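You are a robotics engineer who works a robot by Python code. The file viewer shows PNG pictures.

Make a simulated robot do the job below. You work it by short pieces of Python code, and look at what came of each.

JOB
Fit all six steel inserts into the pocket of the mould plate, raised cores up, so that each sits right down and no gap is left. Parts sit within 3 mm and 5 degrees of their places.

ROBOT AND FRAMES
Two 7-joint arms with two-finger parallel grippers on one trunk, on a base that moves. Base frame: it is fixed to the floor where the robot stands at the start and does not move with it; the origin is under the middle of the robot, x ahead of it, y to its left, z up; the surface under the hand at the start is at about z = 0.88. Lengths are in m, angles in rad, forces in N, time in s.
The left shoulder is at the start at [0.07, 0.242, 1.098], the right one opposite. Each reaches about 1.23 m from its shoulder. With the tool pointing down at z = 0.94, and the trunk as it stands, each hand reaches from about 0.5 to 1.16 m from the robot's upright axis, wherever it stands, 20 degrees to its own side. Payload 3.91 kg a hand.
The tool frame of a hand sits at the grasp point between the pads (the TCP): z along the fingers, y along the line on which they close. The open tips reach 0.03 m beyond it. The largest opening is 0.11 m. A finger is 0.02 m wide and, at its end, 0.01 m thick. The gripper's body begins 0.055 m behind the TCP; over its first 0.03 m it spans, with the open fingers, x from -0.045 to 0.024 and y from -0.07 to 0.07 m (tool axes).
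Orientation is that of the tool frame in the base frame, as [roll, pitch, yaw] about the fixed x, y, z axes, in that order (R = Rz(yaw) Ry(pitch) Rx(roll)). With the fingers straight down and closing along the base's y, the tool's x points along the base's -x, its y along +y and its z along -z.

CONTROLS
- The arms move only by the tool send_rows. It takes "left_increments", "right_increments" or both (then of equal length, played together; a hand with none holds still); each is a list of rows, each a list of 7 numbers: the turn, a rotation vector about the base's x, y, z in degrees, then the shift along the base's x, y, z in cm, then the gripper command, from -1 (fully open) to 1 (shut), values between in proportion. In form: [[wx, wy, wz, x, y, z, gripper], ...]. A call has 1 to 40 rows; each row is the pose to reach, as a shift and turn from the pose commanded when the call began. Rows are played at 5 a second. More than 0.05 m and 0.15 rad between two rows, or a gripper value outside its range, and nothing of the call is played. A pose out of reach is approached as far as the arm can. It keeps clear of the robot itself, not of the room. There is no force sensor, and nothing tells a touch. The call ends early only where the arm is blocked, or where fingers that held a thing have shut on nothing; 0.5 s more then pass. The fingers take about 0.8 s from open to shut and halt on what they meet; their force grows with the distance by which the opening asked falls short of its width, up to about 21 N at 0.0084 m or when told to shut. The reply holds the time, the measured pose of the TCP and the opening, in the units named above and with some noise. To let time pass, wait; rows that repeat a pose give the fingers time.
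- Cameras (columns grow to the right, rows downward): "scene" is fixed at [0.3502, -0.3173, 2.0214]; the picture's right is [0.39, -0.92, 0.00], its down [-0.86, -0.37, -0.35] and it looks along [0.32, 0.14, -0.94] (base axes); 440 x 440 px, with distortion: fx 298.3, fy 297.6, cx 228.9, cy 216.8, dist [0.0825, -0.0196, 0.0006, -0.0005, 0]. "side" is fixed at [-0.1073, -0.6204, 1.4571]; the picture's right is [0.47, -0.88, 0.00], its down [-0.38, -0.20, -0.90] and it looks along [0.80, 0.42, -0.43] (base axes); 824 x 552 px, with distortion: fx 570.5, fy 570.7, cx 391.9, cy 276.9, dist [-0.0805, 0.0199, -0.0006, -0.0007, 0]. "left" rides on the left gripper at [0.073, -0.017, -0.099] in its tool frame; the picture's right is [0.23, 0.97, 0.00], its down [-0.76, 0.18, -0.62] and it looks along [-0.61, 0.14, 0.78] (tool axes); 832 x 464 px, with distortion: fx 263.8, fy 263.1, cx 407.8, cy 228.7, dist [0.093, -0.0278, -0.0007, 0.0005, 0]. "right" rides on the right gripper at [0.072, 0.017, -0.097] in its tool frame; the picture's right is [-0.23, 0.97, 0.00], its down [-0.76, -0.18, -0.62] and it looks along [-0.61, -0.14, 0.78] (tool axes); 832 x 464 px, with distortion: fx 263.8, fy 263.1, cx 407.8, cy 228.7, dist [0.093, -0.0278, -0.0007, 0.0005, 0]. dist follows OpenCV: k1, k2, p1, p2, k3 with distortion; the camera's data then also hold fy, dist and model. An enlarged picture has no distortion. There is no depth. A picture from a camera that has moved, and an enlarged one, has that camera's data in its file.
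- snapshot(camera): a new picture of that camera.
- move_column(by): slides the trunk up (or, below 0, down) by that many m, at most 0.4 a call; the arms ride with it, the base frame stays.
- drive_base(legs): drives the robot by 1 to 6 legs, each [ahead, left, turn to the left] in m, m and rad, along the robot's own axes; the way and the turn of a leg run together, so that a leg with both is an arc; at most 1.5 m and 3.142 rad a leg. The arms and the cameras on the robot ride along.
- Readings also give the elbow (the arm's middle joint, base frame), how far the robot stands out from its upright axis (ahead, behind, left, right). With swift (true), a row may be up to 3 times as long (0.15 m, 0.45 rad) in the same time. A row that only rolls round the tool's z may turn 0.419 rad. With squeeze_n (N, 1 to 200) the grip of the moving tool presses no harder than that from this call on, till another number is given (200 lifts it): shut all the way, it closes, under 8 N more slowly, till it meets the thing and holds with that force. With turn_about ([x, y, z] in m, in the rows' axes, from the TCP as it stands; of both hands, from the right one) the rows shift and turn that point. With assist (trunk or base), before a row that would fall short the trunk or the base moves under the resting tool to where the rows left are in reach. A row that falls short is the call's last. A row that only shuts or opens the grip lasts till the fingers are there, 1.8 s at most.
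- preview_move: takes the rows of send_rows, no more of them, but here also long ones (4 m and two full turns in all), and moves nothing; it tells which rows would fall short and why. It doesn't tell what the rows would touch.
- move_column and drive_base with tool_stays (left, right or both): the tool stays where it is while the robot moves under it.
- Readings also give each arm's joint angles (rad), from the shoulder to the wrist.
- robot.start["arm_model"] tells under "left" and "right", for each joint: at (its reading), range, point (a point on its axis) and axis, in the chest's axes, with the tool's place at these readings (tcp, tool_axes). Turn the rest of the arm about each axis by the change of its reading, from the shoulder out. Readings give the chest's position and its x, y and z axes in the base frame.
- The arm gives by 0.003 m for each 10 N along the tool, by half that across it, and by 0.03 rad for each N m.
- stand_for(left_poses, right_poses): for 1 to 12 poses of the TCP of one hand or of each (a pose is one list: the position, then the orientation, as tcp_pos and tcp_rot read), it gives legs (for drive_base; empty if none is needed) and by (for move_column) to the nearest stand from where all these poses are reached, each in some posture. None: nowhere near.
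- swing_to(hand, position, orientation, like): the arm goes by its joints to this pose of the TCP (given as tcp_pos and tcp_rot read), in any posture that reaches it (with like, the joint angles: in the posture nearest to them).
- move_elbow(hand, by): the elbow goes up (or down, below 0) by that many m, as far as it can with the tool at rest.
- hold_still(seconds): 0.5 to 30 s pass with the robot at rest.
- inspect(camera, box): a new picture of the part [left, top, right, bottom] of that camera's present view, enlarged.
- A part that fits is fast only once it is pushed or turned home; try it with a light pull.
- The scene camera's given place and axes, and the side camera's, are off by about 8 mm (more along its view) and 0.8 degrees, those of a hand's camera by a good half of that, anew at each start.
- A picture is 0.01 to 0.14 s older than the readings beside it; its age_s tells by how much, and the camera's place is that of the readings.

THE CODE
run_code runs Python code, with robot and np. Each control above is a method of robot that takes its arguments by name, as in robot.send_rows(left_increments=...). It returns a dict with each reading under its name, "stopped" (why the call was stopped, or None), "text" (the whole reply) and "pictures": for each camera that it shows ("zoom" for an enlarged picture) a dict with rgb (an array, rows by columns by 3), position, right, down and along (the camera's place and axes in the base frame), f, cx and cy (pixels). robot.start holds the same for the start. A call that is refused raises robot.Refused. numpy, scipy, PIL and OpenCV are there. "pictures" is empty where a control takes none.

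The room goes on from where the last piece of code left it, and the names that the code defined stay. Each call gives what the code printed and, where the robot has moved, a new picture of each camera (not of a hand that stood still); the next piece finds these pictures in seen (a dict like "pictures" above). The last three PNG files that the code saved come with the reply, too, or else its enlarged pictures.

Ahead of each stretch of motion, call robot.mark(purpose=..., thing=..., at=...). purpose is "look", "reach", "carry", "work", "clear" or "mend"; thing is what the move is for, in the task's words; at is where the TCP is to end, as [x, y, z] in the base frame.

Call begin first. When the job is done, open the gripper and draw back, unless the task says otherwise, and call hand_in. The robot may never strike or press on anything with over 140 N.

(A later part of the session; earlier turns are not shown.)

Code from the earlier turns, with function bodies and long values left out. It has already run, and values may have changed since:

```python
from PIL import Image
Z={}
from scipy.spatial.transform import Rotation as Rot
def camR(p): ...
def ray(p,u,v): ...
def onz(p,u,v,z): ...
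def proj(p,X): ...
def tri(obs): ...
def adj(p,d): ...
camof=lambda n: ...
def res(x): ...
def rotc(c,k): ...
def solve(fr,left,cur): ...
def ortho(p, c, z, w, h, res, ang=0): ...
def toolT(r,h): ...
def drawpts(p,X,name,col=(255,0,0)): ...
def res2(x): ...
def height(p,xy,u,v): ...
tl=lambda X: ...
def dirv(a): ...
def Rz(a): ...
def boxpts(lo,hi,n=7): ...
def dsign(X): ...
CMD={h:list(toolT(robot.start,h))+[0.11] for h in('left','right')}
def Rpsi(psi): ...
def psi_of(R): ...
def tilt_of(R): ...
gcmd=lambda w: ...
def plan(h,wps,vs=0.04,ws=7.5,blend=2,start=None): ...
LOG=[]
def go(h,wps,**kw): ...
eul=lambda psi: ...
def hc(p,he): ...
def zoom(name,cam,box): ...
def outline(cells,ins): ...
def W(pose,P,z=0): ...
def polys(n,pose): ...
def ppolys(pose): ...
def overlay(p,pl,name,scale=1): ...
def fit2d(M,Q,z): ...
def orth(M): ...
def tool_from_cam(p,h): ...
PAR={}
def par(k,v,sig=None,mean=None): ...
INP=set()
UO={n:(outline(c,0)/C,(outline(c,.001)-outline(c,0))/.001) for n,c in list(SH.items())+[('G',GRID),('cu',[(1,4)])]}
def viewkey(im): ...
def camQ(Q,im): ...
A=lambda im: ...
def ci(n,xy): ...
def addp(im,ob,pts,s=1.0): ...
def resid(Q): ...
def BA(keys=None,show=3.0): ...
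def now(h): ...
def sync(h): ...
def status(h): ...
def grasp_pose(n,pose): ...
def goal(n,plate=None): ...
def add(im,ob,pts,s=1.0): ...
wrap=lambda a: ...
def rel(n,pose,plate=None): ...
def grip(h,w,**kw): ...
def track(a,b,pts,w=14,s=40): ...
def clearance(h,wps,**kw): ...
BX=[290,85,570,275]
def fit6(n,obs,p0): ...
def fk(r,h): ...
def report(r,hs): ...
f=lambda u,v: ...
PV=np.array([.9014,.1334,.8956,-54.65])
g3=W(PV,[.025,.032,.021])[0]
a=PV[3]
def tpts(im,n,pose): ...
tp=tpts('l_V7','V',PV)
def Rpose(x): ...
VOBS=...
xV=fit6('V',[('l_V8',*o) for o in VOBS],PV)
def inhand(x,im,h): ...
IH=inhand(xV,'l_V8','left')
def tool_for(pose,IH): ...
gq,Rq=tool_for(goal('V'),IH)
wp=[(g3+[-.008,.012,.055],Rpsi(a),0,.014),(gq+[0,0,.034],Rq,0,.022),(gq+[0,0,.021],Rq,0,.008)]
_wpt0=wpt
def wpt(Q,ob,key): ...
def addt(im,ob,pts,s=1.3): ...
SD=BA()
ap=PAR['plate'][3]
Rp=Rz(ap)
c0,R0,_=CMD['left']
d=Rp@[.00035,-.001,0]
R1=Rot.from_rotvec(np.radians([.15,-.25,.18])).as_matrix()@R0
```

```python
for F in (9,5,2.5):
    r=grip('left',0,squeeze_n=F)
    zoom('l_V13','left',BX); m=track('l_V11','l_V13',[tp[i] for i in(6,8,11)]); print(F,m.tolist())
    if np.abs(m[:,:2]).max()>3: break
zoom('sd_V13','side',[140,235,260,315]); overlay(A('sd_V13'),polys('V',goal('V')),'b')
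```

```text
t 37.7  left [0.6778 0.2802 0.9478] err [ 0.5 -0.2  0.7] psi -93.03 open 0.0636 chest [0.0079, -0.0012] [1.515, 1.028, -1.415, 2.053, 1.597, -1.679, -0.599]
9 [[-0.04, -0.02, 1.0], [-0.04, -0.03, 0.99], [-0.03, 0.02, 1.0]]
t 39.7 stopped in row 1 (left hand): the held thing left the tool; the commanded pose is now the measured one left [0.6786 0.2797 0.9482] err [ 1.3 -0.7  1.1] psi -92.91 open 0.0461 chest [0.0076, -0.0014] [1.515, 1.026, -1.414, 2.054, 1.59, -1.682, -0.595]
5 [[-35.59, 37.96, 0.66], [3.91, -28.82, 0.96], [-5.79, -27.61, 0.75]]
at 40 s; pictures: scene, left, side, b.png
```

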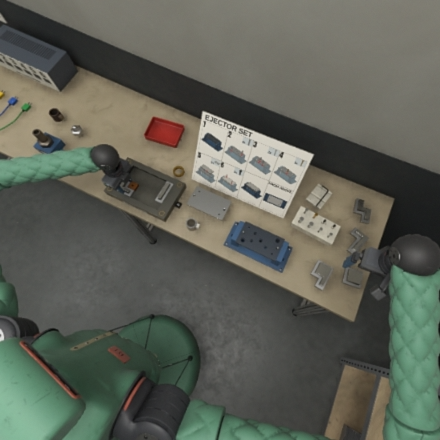

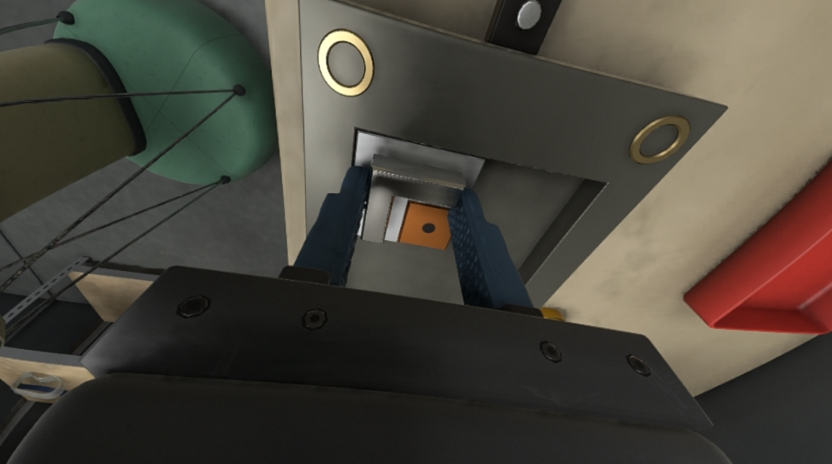

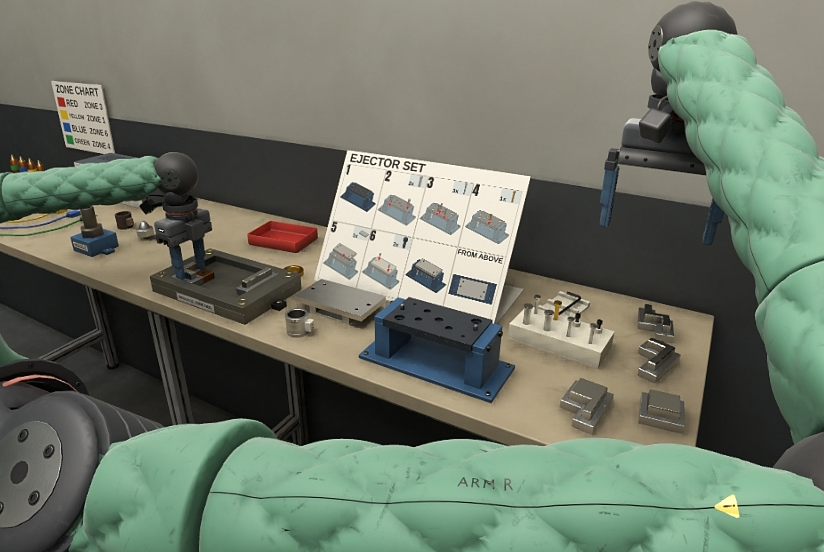

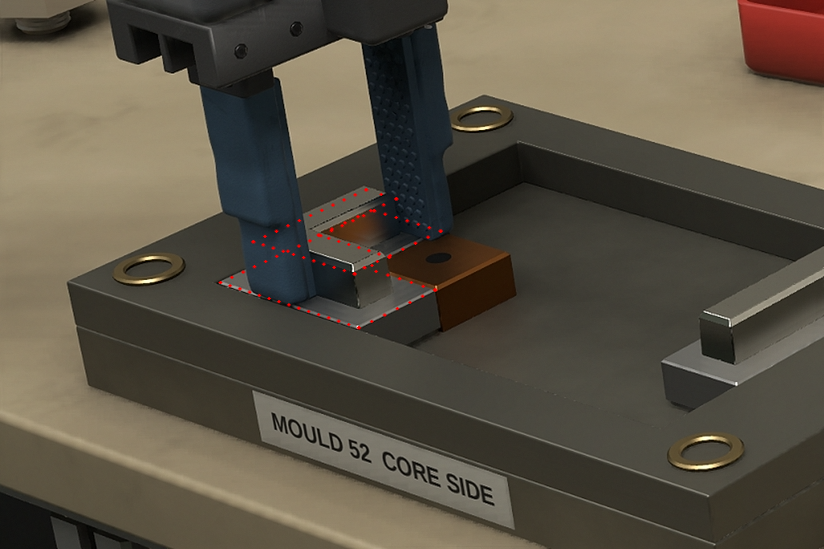

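```python
t,R=sync('left')
park=np.array([.72,.48,1.13])
robot.mark(purpose='clear',thing='V-shaped steel insert',at=park.tolist())
grip('left',.066,squeeze_n=200)
# flange grasps for the right hand: (local xy), turn, width
GR={'P':((.0554,.032),0,.0632),'S':((.048,.032),0,.0632),'L':((.048,.0225),90,.0952),'O':((.032,.032),90,.0632)}; HG=.0205
sync('right'); g,a=grasp_pose('P',PAR['P']); print(g,a)
wl=[(t+[0,0,.05],Rpsi(-93),.08,.025),(park,Rpsi(-93),.11)]
wr=[(g+[0,0,.1],Rpsi(a),.084),(g+[0,0,.05],Rpsi(a),.084,.02)]
rl,el=plan('left',wl); rr,er=plan('right',wr); n=max(len(rl),len(rr)); print(len(rl),len(rr))
rl+= [rl[-1]]*(n-len(rl)); rr+=[rr[-1]]*(n-len(rr))
pv=robot.preview_move(left_increments=rl,right_increments=rr)['text']; print(pv)
if pv.startswith('every'):
    robot.mark(purpose='reach',thing='P-shaped steel insert',at=g.tolist())
    r=robot.send_rows(left_increments=rl,right_increments=rr); CMD['left']=el; CMD['right']=er; LOG.append(r); report(r,['left','right']); status('right')
    zoom('r_P1','right',[250,45,590,245]); overlay(A('r_P1'),polys('P',PAR['P']),'a')
```

```text
t 40.5  left [0.6785 0.2799 0.9479] err [ 1.3 -0.  -0.9] psi -92.97 open 0.0661 chest [0.0076, -0.0014] [1.515, 1.026, -1.415, 2.054, 1.59, -1.682, -0.595]
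[ 0.6625 -0.5598  0.9163] -8.92706253094055
11 10
every row is in reach
t 43.9  left [0.7212 0.4825 1.129 ] err [ 1.2  2.5 -1. ] psi -93.03 open 0.1088 chest [0.0074, -0.0005] [1.703, 1.164, -1.311, 1.758, 1.7, -1.927, -1.0]
t 43.9  right [ 0.6607 -0.5574  0.9684] err [-1.8  2.4  2.1] psi -8.86 open 0.0845 chest [0.0074, -0.0005] [1.972, 1.388, -1.899, 1.906, 1.653, -1.602, 0.661]
  true [ 0.66   -0.5583  0.9686] err mm [-2.5194  1.4799  2.2975] psi -8.8 tilt [-0.1127 -0.262 ]
at 44 s; pictures: scene, right, left, side, a.png
```

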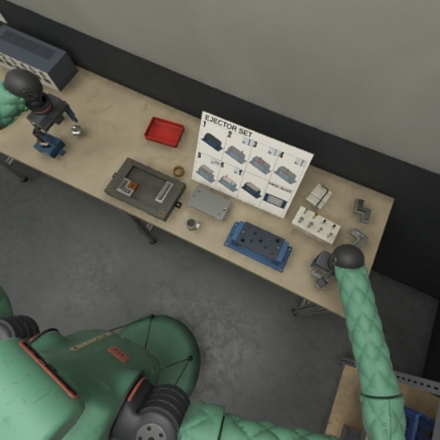

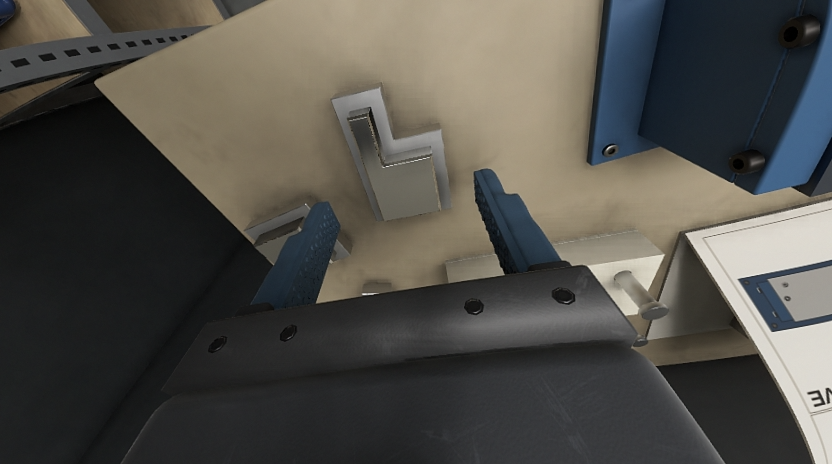

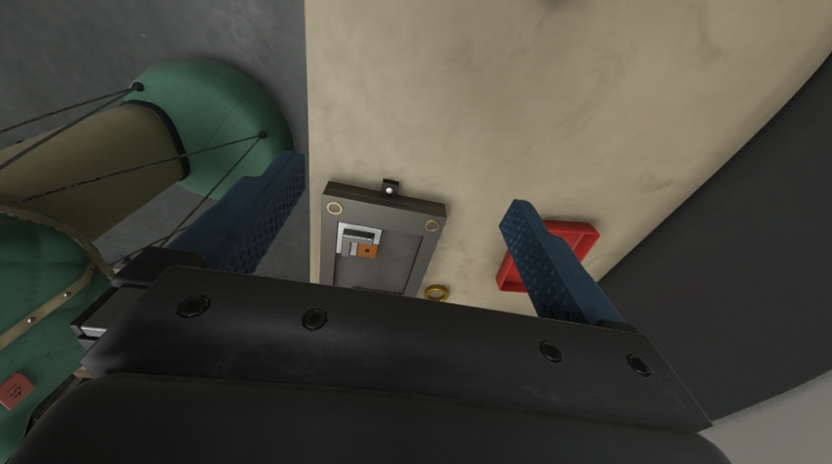

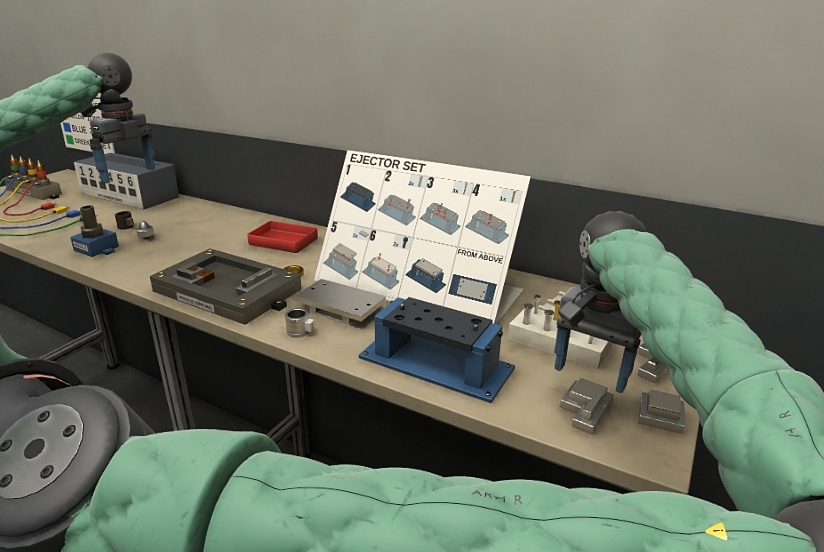

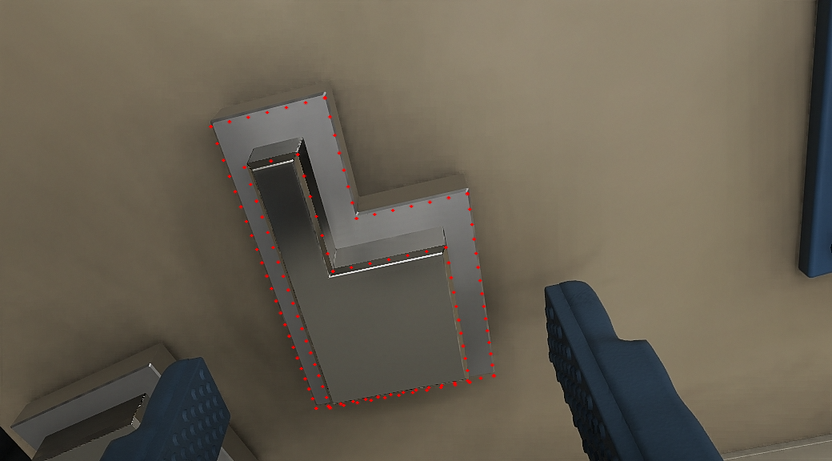

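```python
addp('r_P1','P',{(0,0):(212,122),(0,1):(325,93),(1,1):(357,213),(1,2):(468,188),(3,2):(495,374),(3,0):(317,406)})
addt('r_P1','P',{(0,0):(253,169),(0,1):(293,160),(1,1):(329,277),(1,2):(442,253),(3,2):(464,381),(3,0):(332,403)})
addp('r_P1','O',{(0,0):(12,423),(0,2):(150,364)})
SD=BA()
for k in ['c3','k3','P','zF',viewkey('r_P1')]: print(k,PAR[k],SD[k])
def est(h,im):
    vk=viewkey(im); return tool_from_cam(adj(Z[im],PAR[vk]) if vk in PAR else Z[im],h)
CMD['right'][0]=est('right','r_P1')[0]
g,a=grasp_pose('P',PAR['P'])
r=go('right',[(g+[0,0,.028],Rpsi(a),.084,.02),(g,Rpsi(a),.084,.012)]); t,R=status('right')
r=grip('right',0); status('right')
BR=[260,70,600,290]
zoom('r_P2','right',BR); overlay(A('r_P2'),polys('P',PAR['P']),'a')
robot.mark(purpose='carry',thing='P-shaped steel insert',at=grasp_pose('P',goal('P'))[0].tolist())
r=go('right',[(g+[0,0,.012],Rpsi(a),0,.006)],blend=1); status('right')
zoom('r_P3','right',BR); overlay(A('r_P3'),[],'b')
tp=tpts('r_P2','P',PAR['P']); print(np.c_[tp,track('r_P2','r_P3',tp)])
```

```text
rms 0.8344573791575318
  bad sc_right P 5 [ 0.6559 -3.0617]
  bad l_V9 V2 3 [ 0.7193 -3.2472]
  bad l_V10 plate ('c', 1) [-2.1349 -3.4135]
  bad l_V10 plate ('c', 0) [-3.4758 -0.4243]
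  bad r_P1 O 0 [-0.2725  3.1903]
c3 [ 0.0025 -0.0042 -0.0125  0.0037  0.0045 -0.0045] [0.0005 0.0005 0.0009 0.0029 0.003  0.002 ]
k3 [-0.0019 -0.0009 -0.    ] [0.003  0.0019 0.0018]
P [ 0.6021 -0.5828  0.8958 -8.9133] [0.0007 0.0004 0.0006 0.1536]
zF [0.8958] [0.0006]
v3_0.5910_-0.5303_1.0652 [ 0.0003 -0.0004  0.0002 -0.0013  0.0002  0.0008] [0.0006 0.0005 0.0005 0.0015 0.0014 0.0014]
t 45.3  right [ 0.6614 -0.56    0.9162] err [-0.4 -0.3 -0.1] psi -8.86 open 0.0845 chest [0.0074, -0.0005] [1.936, 1.388, -1.958, 1.906, 1.616, -1.515, 0.66]
  true [ 0.6615 -0.5605  0.9176] err mm [-0.3124 -0.7527  1.2644] psi -8.82 tilt [-0.0875 -0.2098]
t 46.4  right [ 0.6612 -0.5598  0.9163] err [-0.6 -0.1 -0. ] psi -8.86 open 0.0635 chest [0.0073, -0.0001] [1.934, 1.388, -1.958, 1.906, 1.616, -1.515, 0.658]
  true [ 0.6612 -0.5603  0.9176] err mm [-0.5738 -0.5674  1.2961] psi -8.82 tilt [-0.0398 -0.1723]
t 47.6  right [ 0.663  -0.56    0.9275] err [ 1.2 -0.3 -0.8] psi -8.86 open 0.0635 chest [0.0081, -0.0011] [1.943, 1.388, -1.943, 1.906, 1.627, -1.536, 0.658]
  true [ 0.6625 -0.559   0.9278] err mm [ 0.7239  0.763  -0.4842] psi -8.81 tilt [0.0877 0.01  ]
[[164.   112.     0.05  -0.03   0.96]
 [295.   408.     0.04  -0.07   0.77]
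 [493.   376.     0.03  -0.05   0.99]
 [469.   187.    -0.02  -0.03   0.97]
 [339.   214.    -0.02  -0.04   1.  ]
 [300.    79.    -0.01  -0.03   0.98]
 [209.   173.    -0.05  -0.01   0.98]
 [313.   417.     0.    -0.07   0.77]
 [462.   393.     0.01  -0.05   0.88]
 [440.   263.    -0.1   -0.04   0.99]
 [306.   289.    -0.03  -0.04   0.99]
 [260.   161.    -0.04  -0.04   0.99]]
at 48 s; pictures: scene, right, side, a.png, b.png
```

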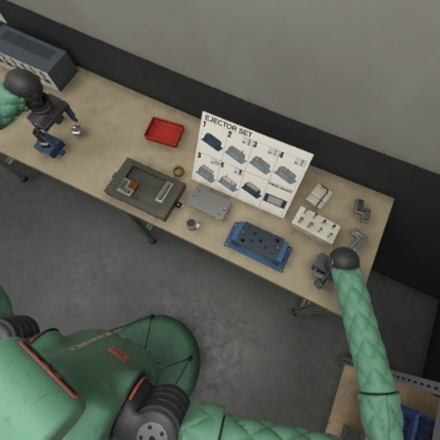

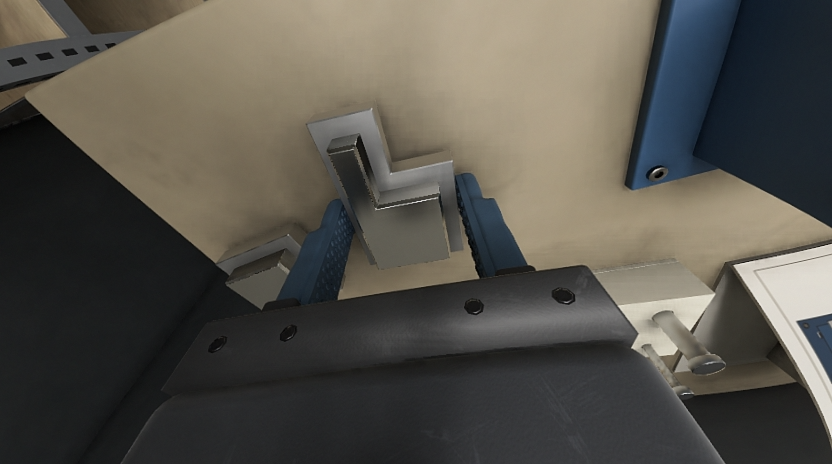

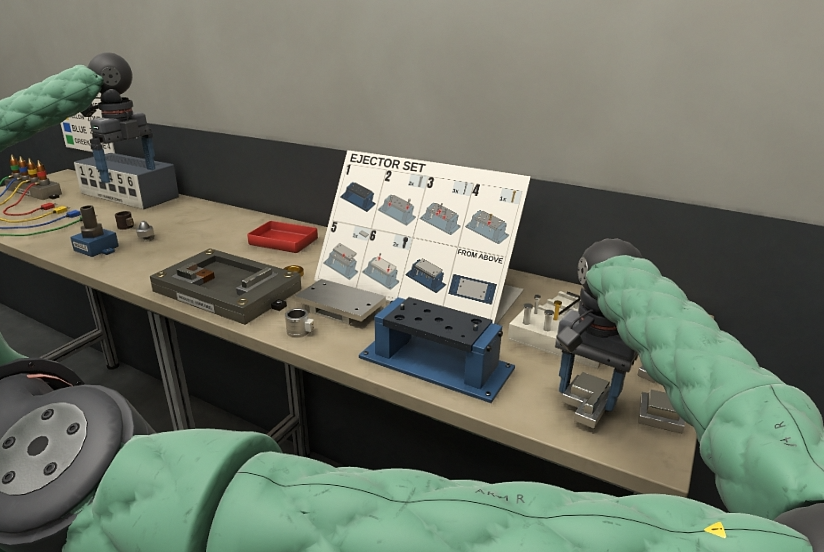

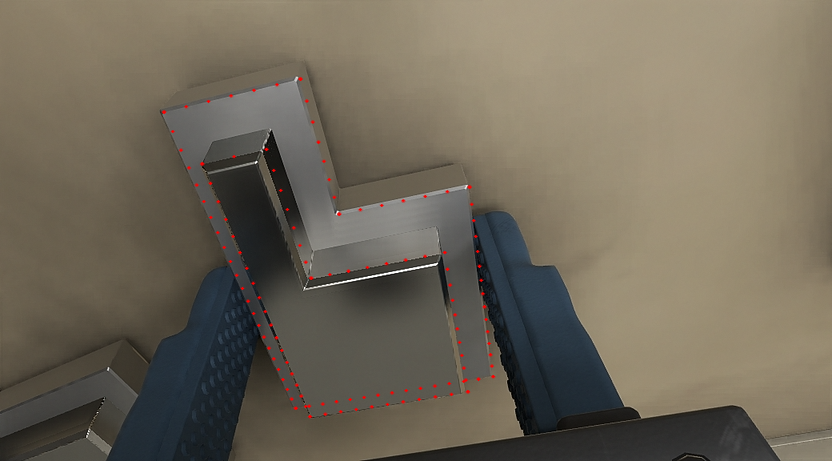

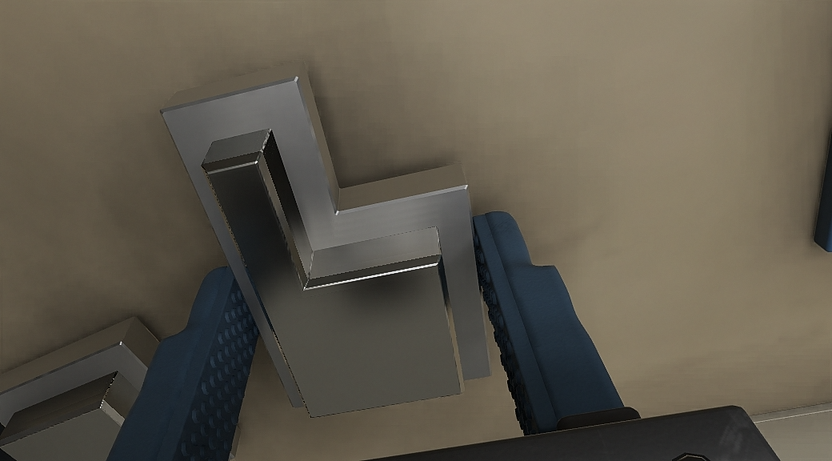

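```python
Z['r_start']=robot.start['pictures']['right']
print('jig pin',tri([(A('r_start'),608,83),(A('sd_mid'),456,369)]),'rack pin',tri([(A('r_parts2'),552,125),(A('sd_mid'),679,369)]))
POBS=[(.0005,0,{(0,0):(161,112),(0,1):(296,78),(1,1):(336,213),(1,2):(466,186),(3,2):(490,376),(3,0):(293,406)}),(.0106,.0151,{(0,0):(208,172),(0,1):(257,161),(1,1):(303,289),(1,2):(437,263),(3,2):(459,393),(3,0):(311,417)})]
xP=fit6('P',[('r_P3',*o) for o in POBS],PAR['P']); IH=inhand(xP,'r_P3','right'); print(IH[0],psi_of(IH[1]),tilt_of(IH[1]))
def goal_off(n,dx,dy,dz=0): G=goal(n); G[:3]+=Rz(PAR['plate'][3])@np.array([dx,dy,dz])/1000; return G
gq,Rq=tool_for(goal_off('P',.3,-.3),IH); print(gq,psi_of(Rq))
wp=[([g[0]+.005,g[1],1.035],Rpsi(a),0,.02),([.70,-.15,1.04],Rpsi(40),0,.032),(gq+[0,-.02,.065],Rq,0,.032),(gq+[0,0,.042],Rq,0,.015),(gq+[0,0,.021],Rq,0,.01)]
clearance('right',wp,blend=3); rows,_=plan('right',wp,blend=3); print(robot.preview_move(right_increments=rows[::2])['text'])
```

```text
jig pin (array([ 0.6626, -0.3723,  0.9766]), [np.float64(0.0010798697870401921), np.float64(0.0010798697870403546)]) rack pin (array([ 0.8014, -0.5378,  0.9501]), [np.float64(0.00022636579375535015), np.float64(0.00022636579375553124)])
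fit [ 0.6032 -0.582   0.9059 -8.9324 -0.0479  0.1551] rms 0.53
[0.055  0.032  0.0222] 0.12415522555474298 [ 0.1566 -0.1223]
[0.7401 0.2634 0.9402] 87.38879100965671
38 rows, clearance {'house': 0.133, 'back': 0.153, 'cam': 0.204, 'ring': 0.168}
every row is in reach
at 48 s; pictures: scene, side
```

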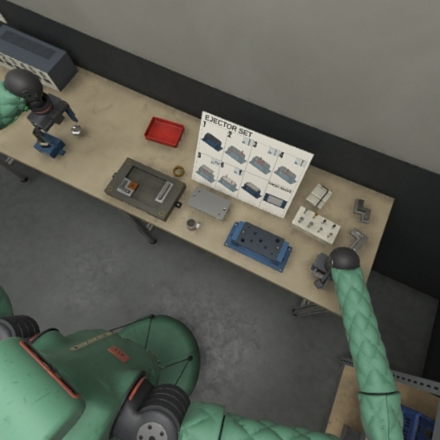

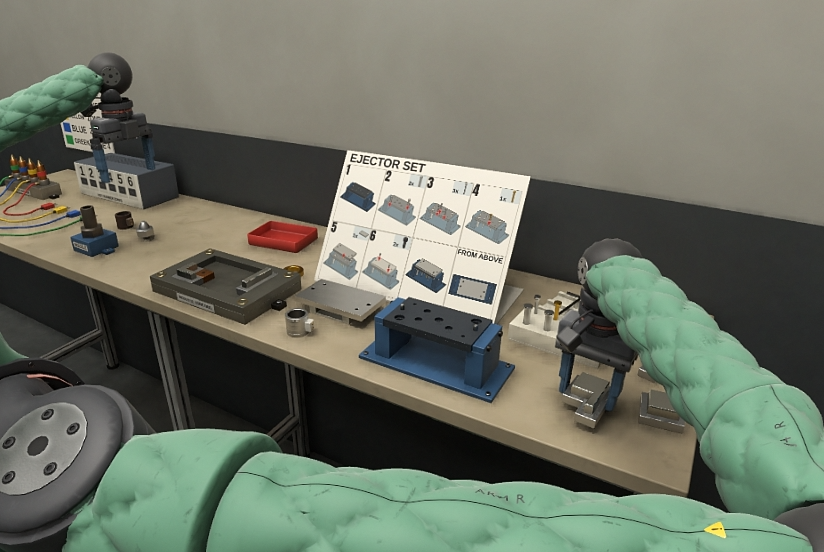

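```python
r=go('right',wp[:1],blend=2); zoom('r_P4','right',BR); m=track('r_P3','r_P4',tp,s=6); print(np.median(np.abs(m[:,:2]),0))
if np.median(np.abs(m[:,1]))<.5 and not r['stopped']:
    wp2=[(*w[:3],min(w[3],.028)) for w in wp[1:]]
    r=go('right',wp2,blend=3); status('right')
    zoom('r_P5','right',BR); m=track('r_P3','r_P5',tp,s=6); print(np.median(np.abs(m[:,:2]),0))
    zoom('r_P6','right',[200,10,740,310]); overlay(A('r_P6'),ppolys(PAR['plate']),'a')
    zoom('sd_P6','side',[160,225,290,312]); overlay(A('sd_P6'),polys('P',goal_off('P',0,0,21)),'b')
    zoom('l_P6','left',[310,190,470,280]); overlay(A('l_P6'),polys('P',goal_off('P',0,0,21))+ppolys(PAR['plate']),'c')
```

```text
t 49.7  right [ 0.6669 -0.5611  1.0329] err [ 0.1 -1.4 -2.1] psi -8.86 open 0.0635 chest [0.0083, -0.001] [2.066, 1.36, -1.887, 1.864, 1.714, -1.695, 0.651]
[0.095 0.06 ]
t 58.0  right [0.7411 0.2627 0.9604] err [ 1.  -0.7 -0.8] psi 87.52 open 0.0635 chest [0.0107, 0.0052] [1.775, 0.033, -1.714, 1.442, 1.787, -1.461, -0.143]
  true [0.7427 0.2645 0.9609] err mm [ 2.642   1.1038 -0.347 ] psi 87.45 tilt [-0.0782  0.3483]
[1.87  2.455]
at 58 s; pictures: scene, right, side, a.png, b.png, c.png
```

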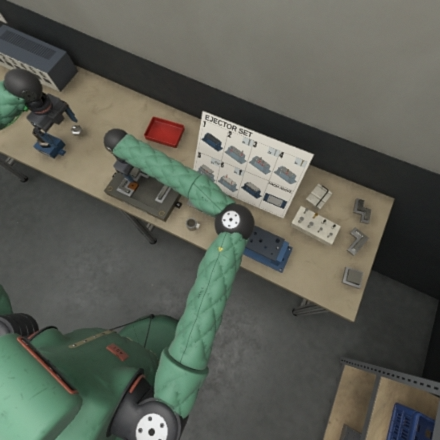

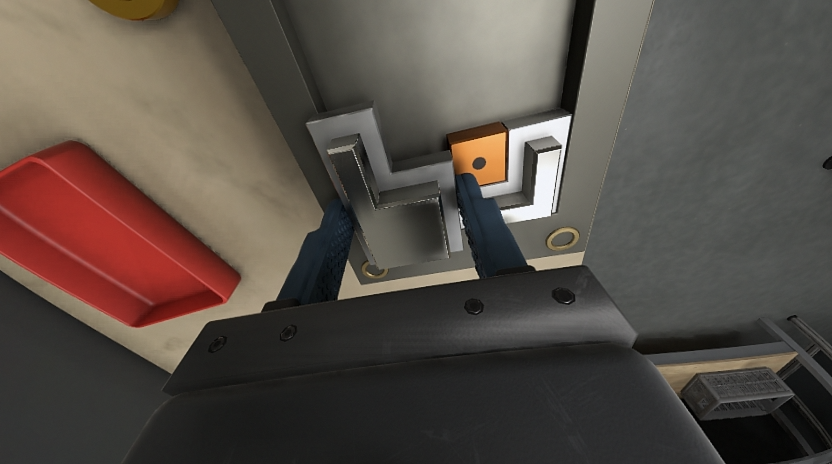

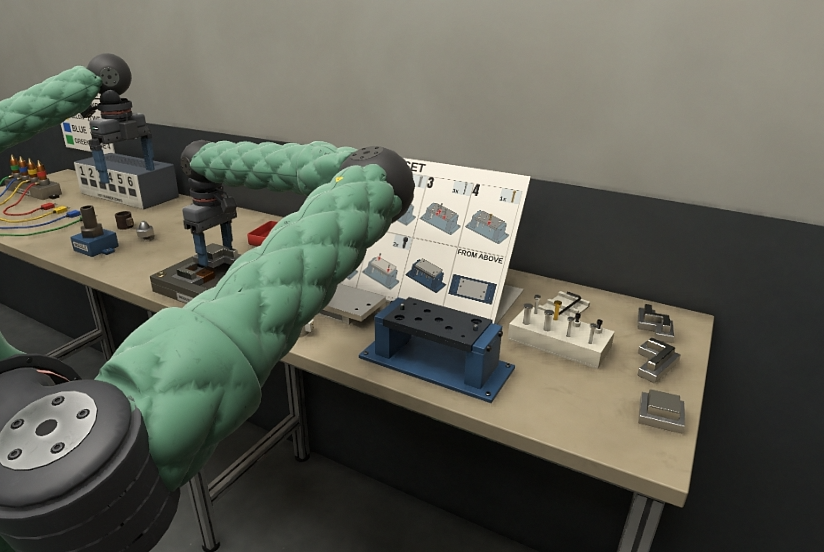

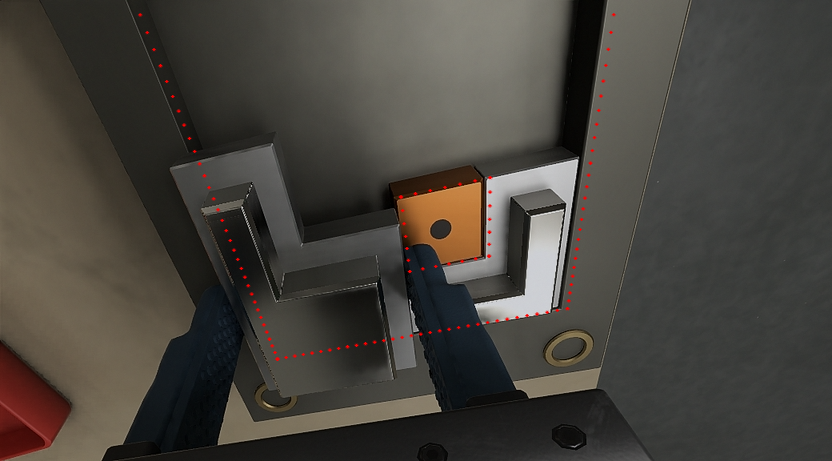

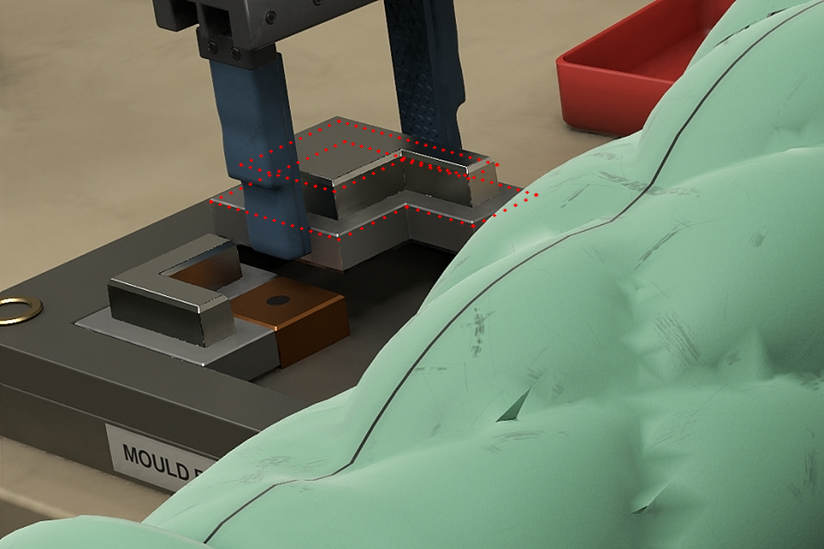

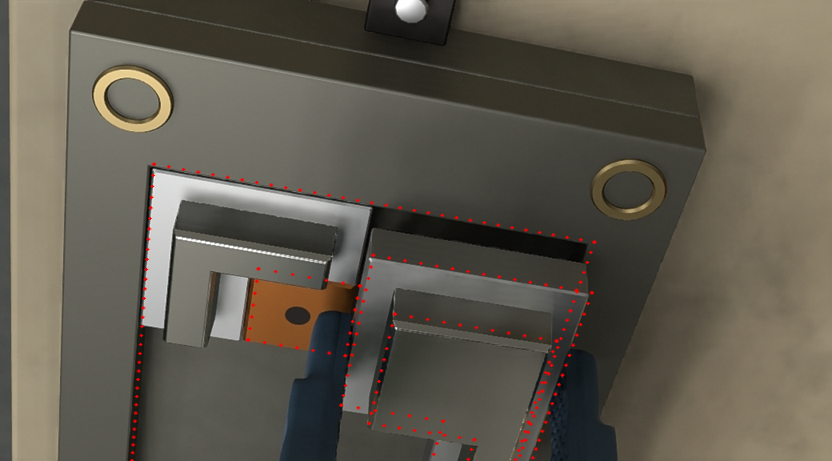

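```python
par('P2',np.r_[goal_off('P',0,0,21),0,0],[.02,.02,.02,5,2,2]); par('V3',goal('V'),[.02,.02,.02,5]); INP.add('V3')
addp('r_P6','P2',{(0,0):(171,168),(0,1):(272,143),(1,1):(303,244),(1,2):(399,224),(3,2):(416,367)})
add('r_P6','plate',{('p',3):(563,310),('r',3):(568,348),('d',0):(440.5,229.5),('c',0):(482,179),('c',3):(483,257),('o',3):(600,367),('o',2):(254,421)})
addp('r_P6','V3',{(2,0):(578,159),(2,1):(485,179),(1,1):(486,259),(0,0):(560,307)})
addp('sd_P6','P2',{(1,2):(340,235),(1,1):(406,203),(0,1):(473,222),(3,2):(210,199)}); addt('sd_P6','P2',{(1,2):(333,180),(1,1):(401,150),(0,1):(468,167),(3,0):(338,116)})
add('sd_P6','plate',{('p',3):(73,323),('d',0):(278,299)}); addp('sd_P6','V3',{(2,0):(206,364),(2,1):(274,329)})
add('l_P6','plate',{('p',3):(148,166),('p',2):(587,243),('r',3):(133,99.5),('r',2):(628,190),('d',0):(298,315.5),('o',3):(70,32),('o',2):(706,150)})
addp('l_P6','P2',{(3,2):(368,258),(3,0):(587,294),(1,2):(343,410)}); addt('l_P6','P2',{(3,2):(395,330),(3,0):(546,353),(1,2):(372,428)}); addp('l_P6','V3',{(0,0):(153,171),(0,2):(372,208),(2,0):(142,326)})
SD=BA(show=3.6)
for k in ['c3','k3','C','g','gp','cu','zin','plate','P2',viewkey('r_P6')]: print(k,PAR[k],SD[k])
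rel('V',PAR['V3']); rel('P',PAR['P2'])
x_=fit6('P',[('r_P5',*o) for o in POBS],PAR['P2']); rel('P',x_)
Image.fromarray(np.vstack([Z['r_P3']['rgb'][40:440,120:540],Z['r_P5']['rgb'][40:440,120:540]]).reshape(2,400,420,3).transpose(1,0,2,3).reshape(400,840,3)).save('a.png')
```

```text
rms 0.863527293857571
  bad l_V10 plate ('c', 1) [-2.182  -3.3576]
  bad l_V10 plate ('c', 0) [-3.6756 -0.3661]
  bad l_P6 P2 3 [-4.858 -0.814]
c3 [ 0.0025 -0.0041 -0.0129  0.0039  0.0055 -0.0053] [0.0005 0.0005 0.0008 0.0027 0.0026 0.0018]
k3 [-0.0015 -0.0005  0.0002] [0.0029 0.0018 0.0018]
C [0.032] [0.0001]
g [0.0005] [0.]
gp [0.0007] [0.0001]
cu [0.0008 0.0006] [0.0001 0.0002]
zin [0.] [0.0002]
plate [ 0.6368  0.1175  0.9181 -2.7464] [0.0004 0.0003 0.0005 0.0674]
P2 [ 0.7699  0.2076  0.9398 87.6293 -0.057   0.3832] [0.0004 0.0004 0.0006 0.1796 0.2346 0.2993]
v3_0.7231_0.1935_1.0581 [-0.0016 -0.0001  0.0004  0.      0.0006  0.0011] [0.0005 0.0004 0.0005 0.0014 0.0015 0.0014]
V off mm [0.18 0.2  0.04] yaw 0.49 corner z [0. 0. 0. 0. 0. 0.]
P off mm [ 0.46  0.24 21.79] yaw 0.38 corner z [21.6 21.5 21.9 22.  21.8 21.8]
fit [ 0.7702  0.2079  0.9395 87.4474 -0.2285  0.2471] rms 0.54
P off mm [ 0.85  0.61 21.27] yaw 0.19 corner z [21.3 20.9 21.2 21.4 21.3 21.4]
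at 58 s; pictures: a.png
```

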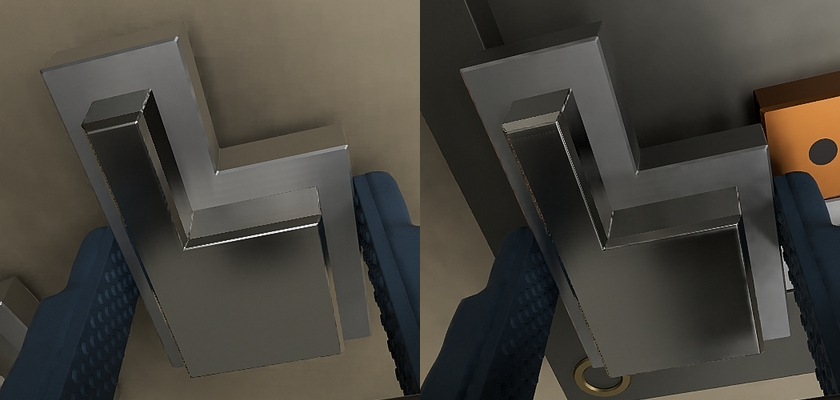

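```python
ap=PAR['plate'][3]; Rp=Rz(ap); mm=lambda *v:Rp@np.array(v)/1000
c0,R0,_=CMD['right']; R1=Rz(-.3)@R0
r=go('right',[(c0+mm(-.3,-.5,-4),R1,0,.003),(c0+mm(-.3,-.5,-9.5),R1,0,.003),(c0+mm(0,.4,-12.6),R1,0,.003)],blend=1); status('right')
zoom('r_P7','right',BR); m=track('r_P5','r_P7',tp,s=10); print(np.median(np.abs(m[:,:2]),0))
zoom('sd_P7','side',[160,225,290,312]); overlay(A('sd_P7'),polys('P',goal_off('P',0,0,9)),'b')
zoom('l_P7','left',[310,190,470,280]); overlay(A('l_P7'),[],'c')
```

```text
t 59.2  right [0.7419 0.2632 0.9491] err [ 1.8 -0.6  0.5] psi 86.89 open 0.0635 chest [0.0106, 0.0053] [1.763, 0.035, -1.719, 1.449, 1.773, -1.45, -0.131]
  true [0.7424 0.2625 0.9487] err mm [ 2.3605 -1.3202  0.0713] psi 86.93 tilt [0.0176 0.0591]
[0.01  0.025]
at 59 s; pictures: scene, right, side, b.png, c.png
```

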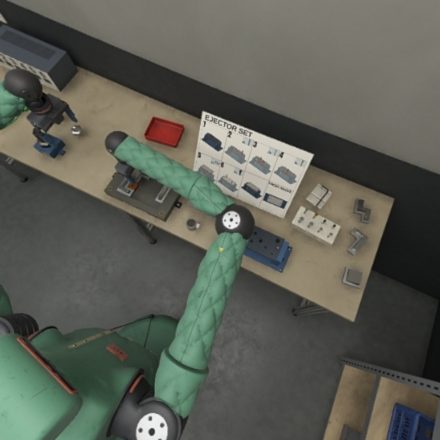

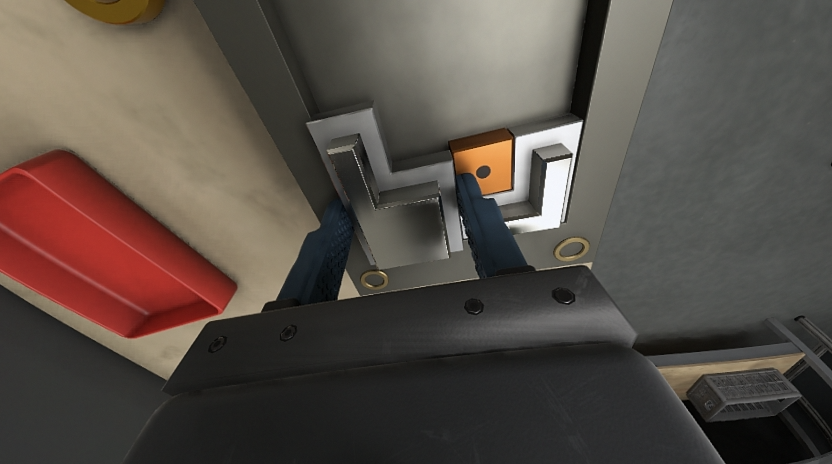

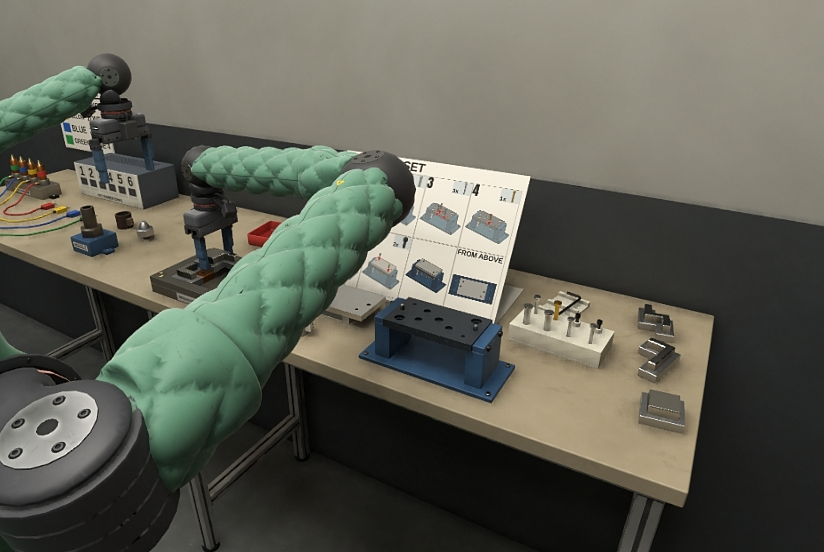

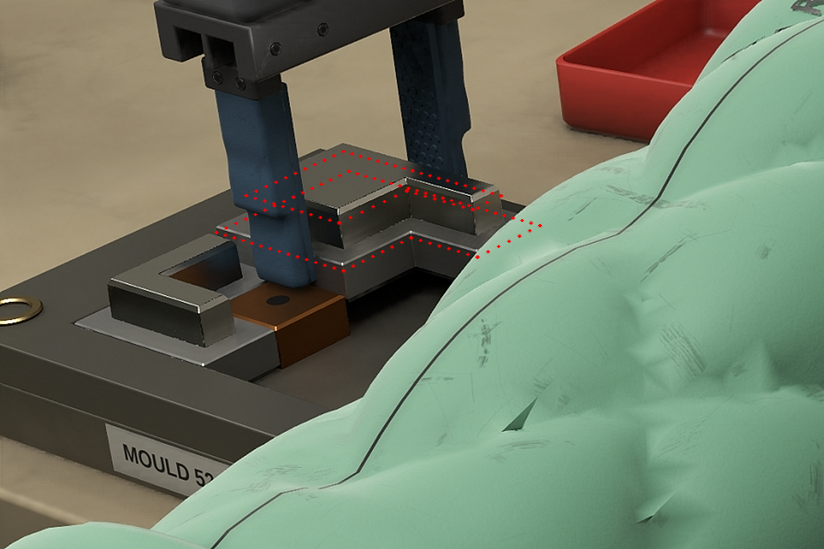

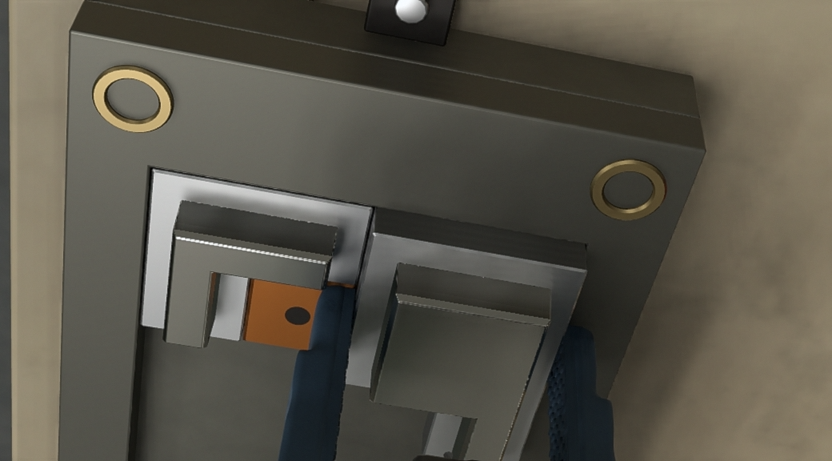

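```python
x_=fit6('P',[('l_P7',.0005,0,{(3,2):(373,233),(3,0):(586,269),(1,2):(346,384)}),('sd_P7',.0005,0,{(1,2):(344,264),(1,1):(411,232),(0,1):(477,251),(3,2):(216,227)})],PAR['P2']); d=rel('P',x_).mean(0)
if d[2]<12.5:
    c0,R0,_=CMD['right']
    r=go('right',[(c0+mm(0,float(np.clip(1-d[1],0,2)),8.4-d[2]),R0,0,.003)],blend=0)
    robot.mark(purpose='clear',thing='P-shaped steel insert',at=(c0+[0,0,.06]).tolist())
    grip('right',.072)
    zoom('sd_P8','side',[160,225,290,312]); overlay(A('sd_P8'),polys('P',goal('P')),'b')
    zoom('r_P8','right',[270,70,630,290]); overlay(A('r_P8'),[],'c')
```

```text
fit [ 0.77    0.2075  0.9291 88.072  -0.0273  0.1497] rms 0.89
P off mm [ 0.19 -0.13 11.07] yaw 0.82 corner z [11.  11.  11.1 11.2 11.1 11.1]
t 59.7  right [0.7416 0.2641 0.9471] err [ 1.5 -0.9  1.1] psi 86.89 open 0.0635 chest [0.0102, 0.0051] [1.761, 0.033, -1.721, 1.447, 1.77, -1.449, -0.131]
t 60.3  right [0.7418 0.2645 0.9472] err [ 1.7 -0.5  1.2] psi 87.01 open 0.0719 chest [0.0094, 0.0048] [1.759, 0.033, -1.717, 1.445, 1.77, -1.447, -0.133]
at 60 s; pictures: scene, right, side, b.png, c.png
```

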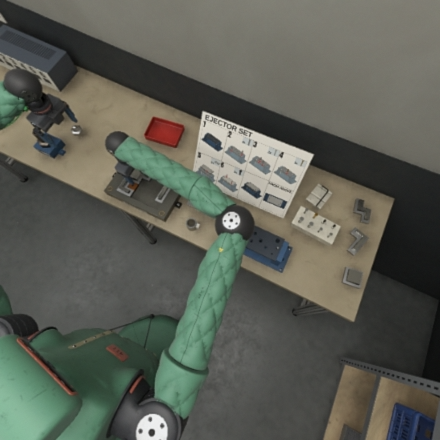

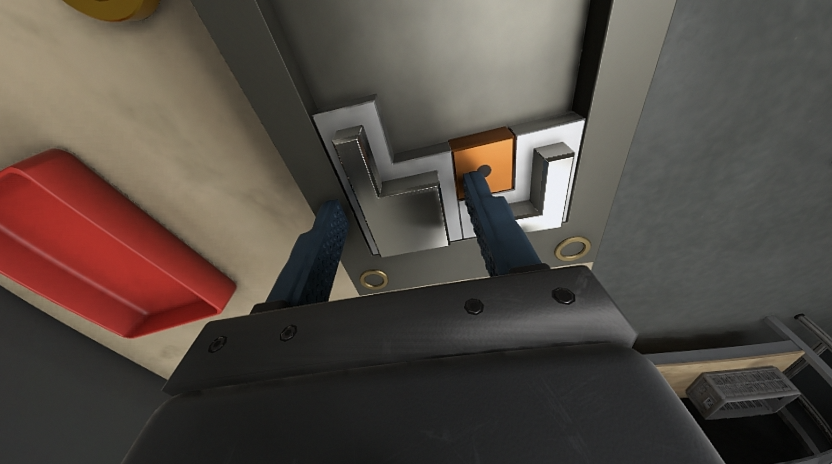

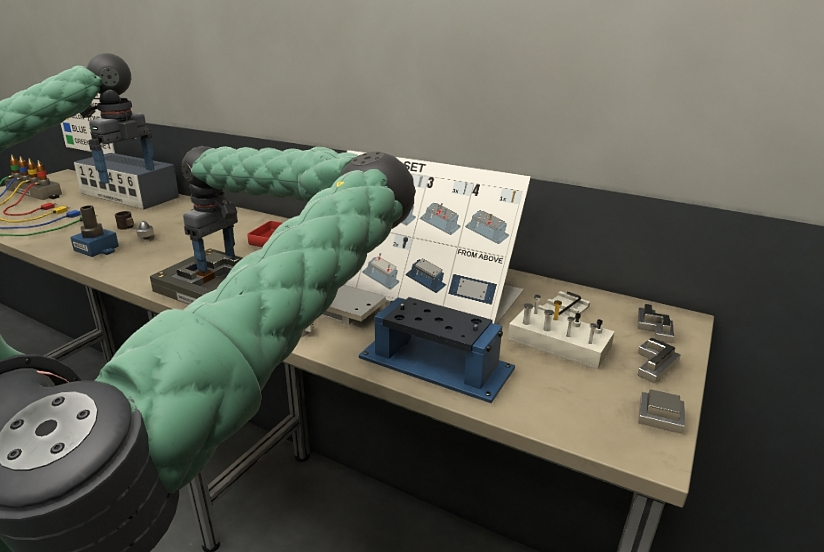

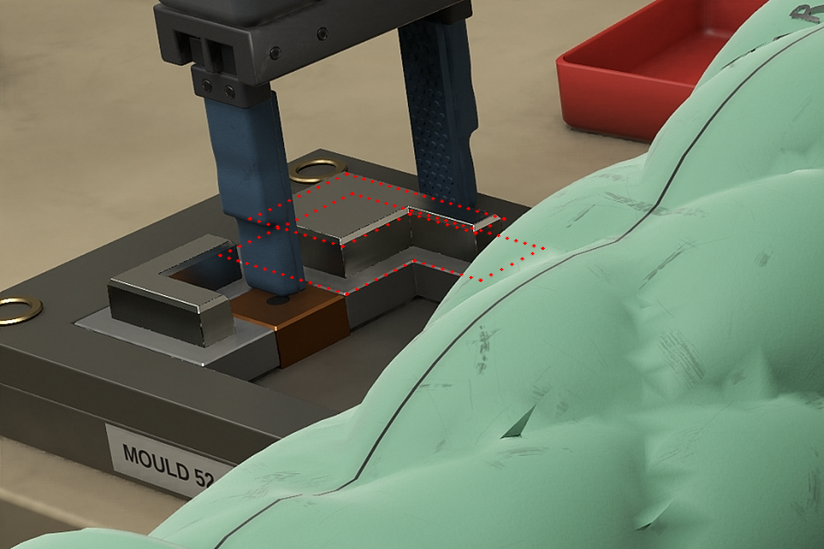

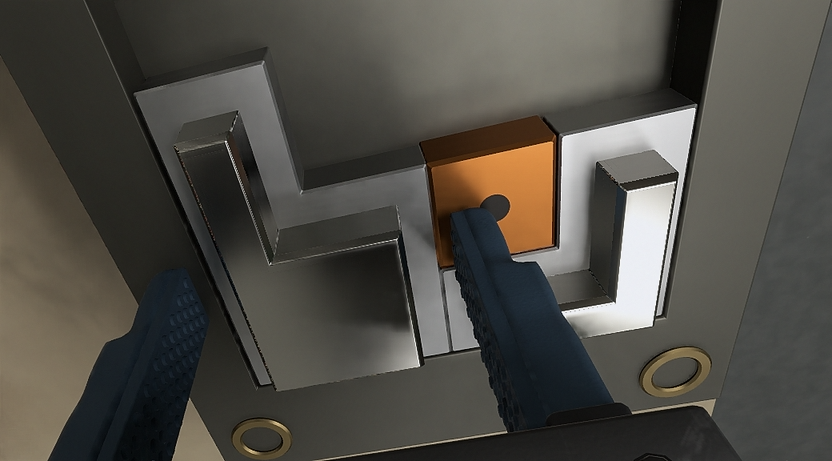

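```python
c0,R0,_=CMD['right']
g,a=grasp_pose('L',PAR['L']); gq,aq=grasp_pose('L',goal('L')); aq=wrap(aq); print(g,a,gq,aq)
wpL=[(c0+[0,0,.055],R0,.072,.025),([.73,-.15,1.04],Rpsi(80),.11,.046),([.76,-.5,1.04],Rpsi(a),.11,.046),(g+[0,0,.085],Rpsi(a),.11,.04),(g+[0,0,.05],Rpsi(a),.11,.02)]
back=[(g,Rpsi(a),.11),(g+[0,0,.12],Rpsi(a),.11),([.72,-.4,1.04],Rpsi(15),.11),([.70,-.15,1.04],Rpsi(-35),.11),(gq+[0,0,.065],Rpsi(aq),.11),(gq,Rpsi(aq),.11)]
rows,_=plan('right',[w[:3] for w in wpL]+back,vs=.08,ws=20,blend=0); print(len(rows)); pv=robot.preview_move(right_increments=rows); print(pv['text'])
clearance('right',wpL); clearance('right',wpL+back)
rows,_=plan('right',[w[:3] for w in wpL]+back+[(gq,Rpsi(aq-8),.11)],vs=.08,ws=20,blend=0); print(robot.preview_move(right_increments=rows)['text'])
```

```text
[ 0.8304 -0.6496  0.9165] 69.73603604873526 [0.6867 0.1566 0.9386] -92.74636913846996
27
every row is in reach
27 rows, clearance {'house': 0.105, 'back': 0.122, 'cam': 0.201, 'ring': 0.14}
55 rows, clearance {'house': 0.105, 'back': 0.122, 'cam': 0.2, 'ring': 0.14}
every row is in reach
at 60 s; pictures: scene, side
```

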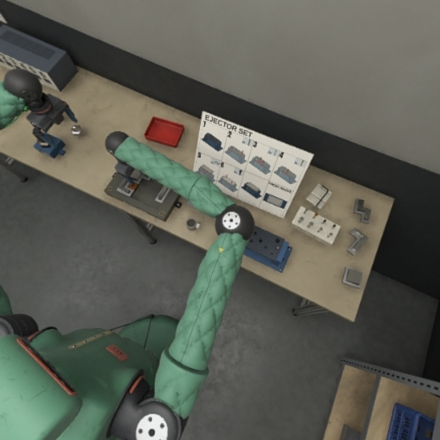

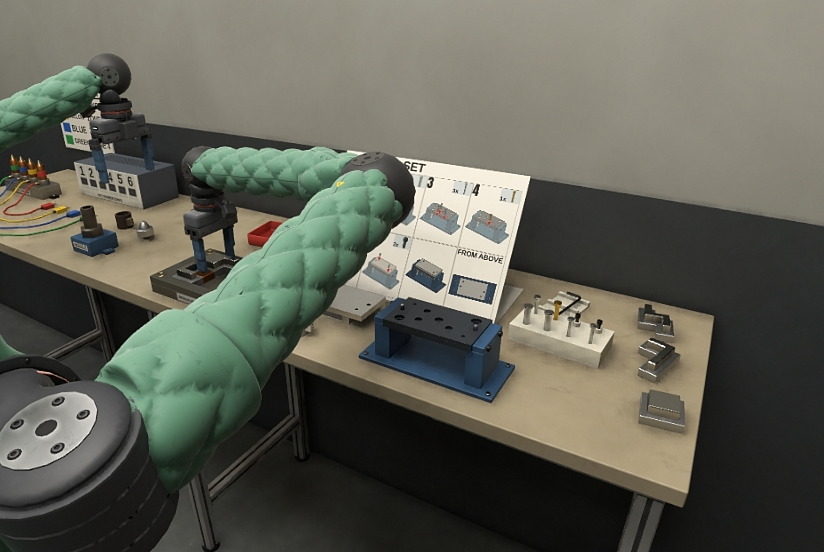

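```python
robot.mark(purpose='reach',thing='L-shaped steel insert',at=g.tolist())
r=go('right',wpL); status('right')
zoom('r_L1','right',[150,45,650,265]); overlay(A('r_L1'),polys('L',PAR['L'])+polys('S',PAR['S'])+polys('O',PAR['O']),'a')
```

```text
t 66.7  right [ 0.8301 -0.6486  0.9677] err [-0.3  1.   1.2] psi 69.82 open 0.1084 chest [0.0087, -0.0005] [1.815, 1.134, -1.798, 1.36, 1.67, -1.576, -1.005]
  true [ 0.8317 -0.6483  0.968 ] err mm [1.3431 1.2607 1.5146] psi 69.76 tilt [ 0.0783 -0.147 ]
at 67 s; pictures: scene, right, side, a.png
```

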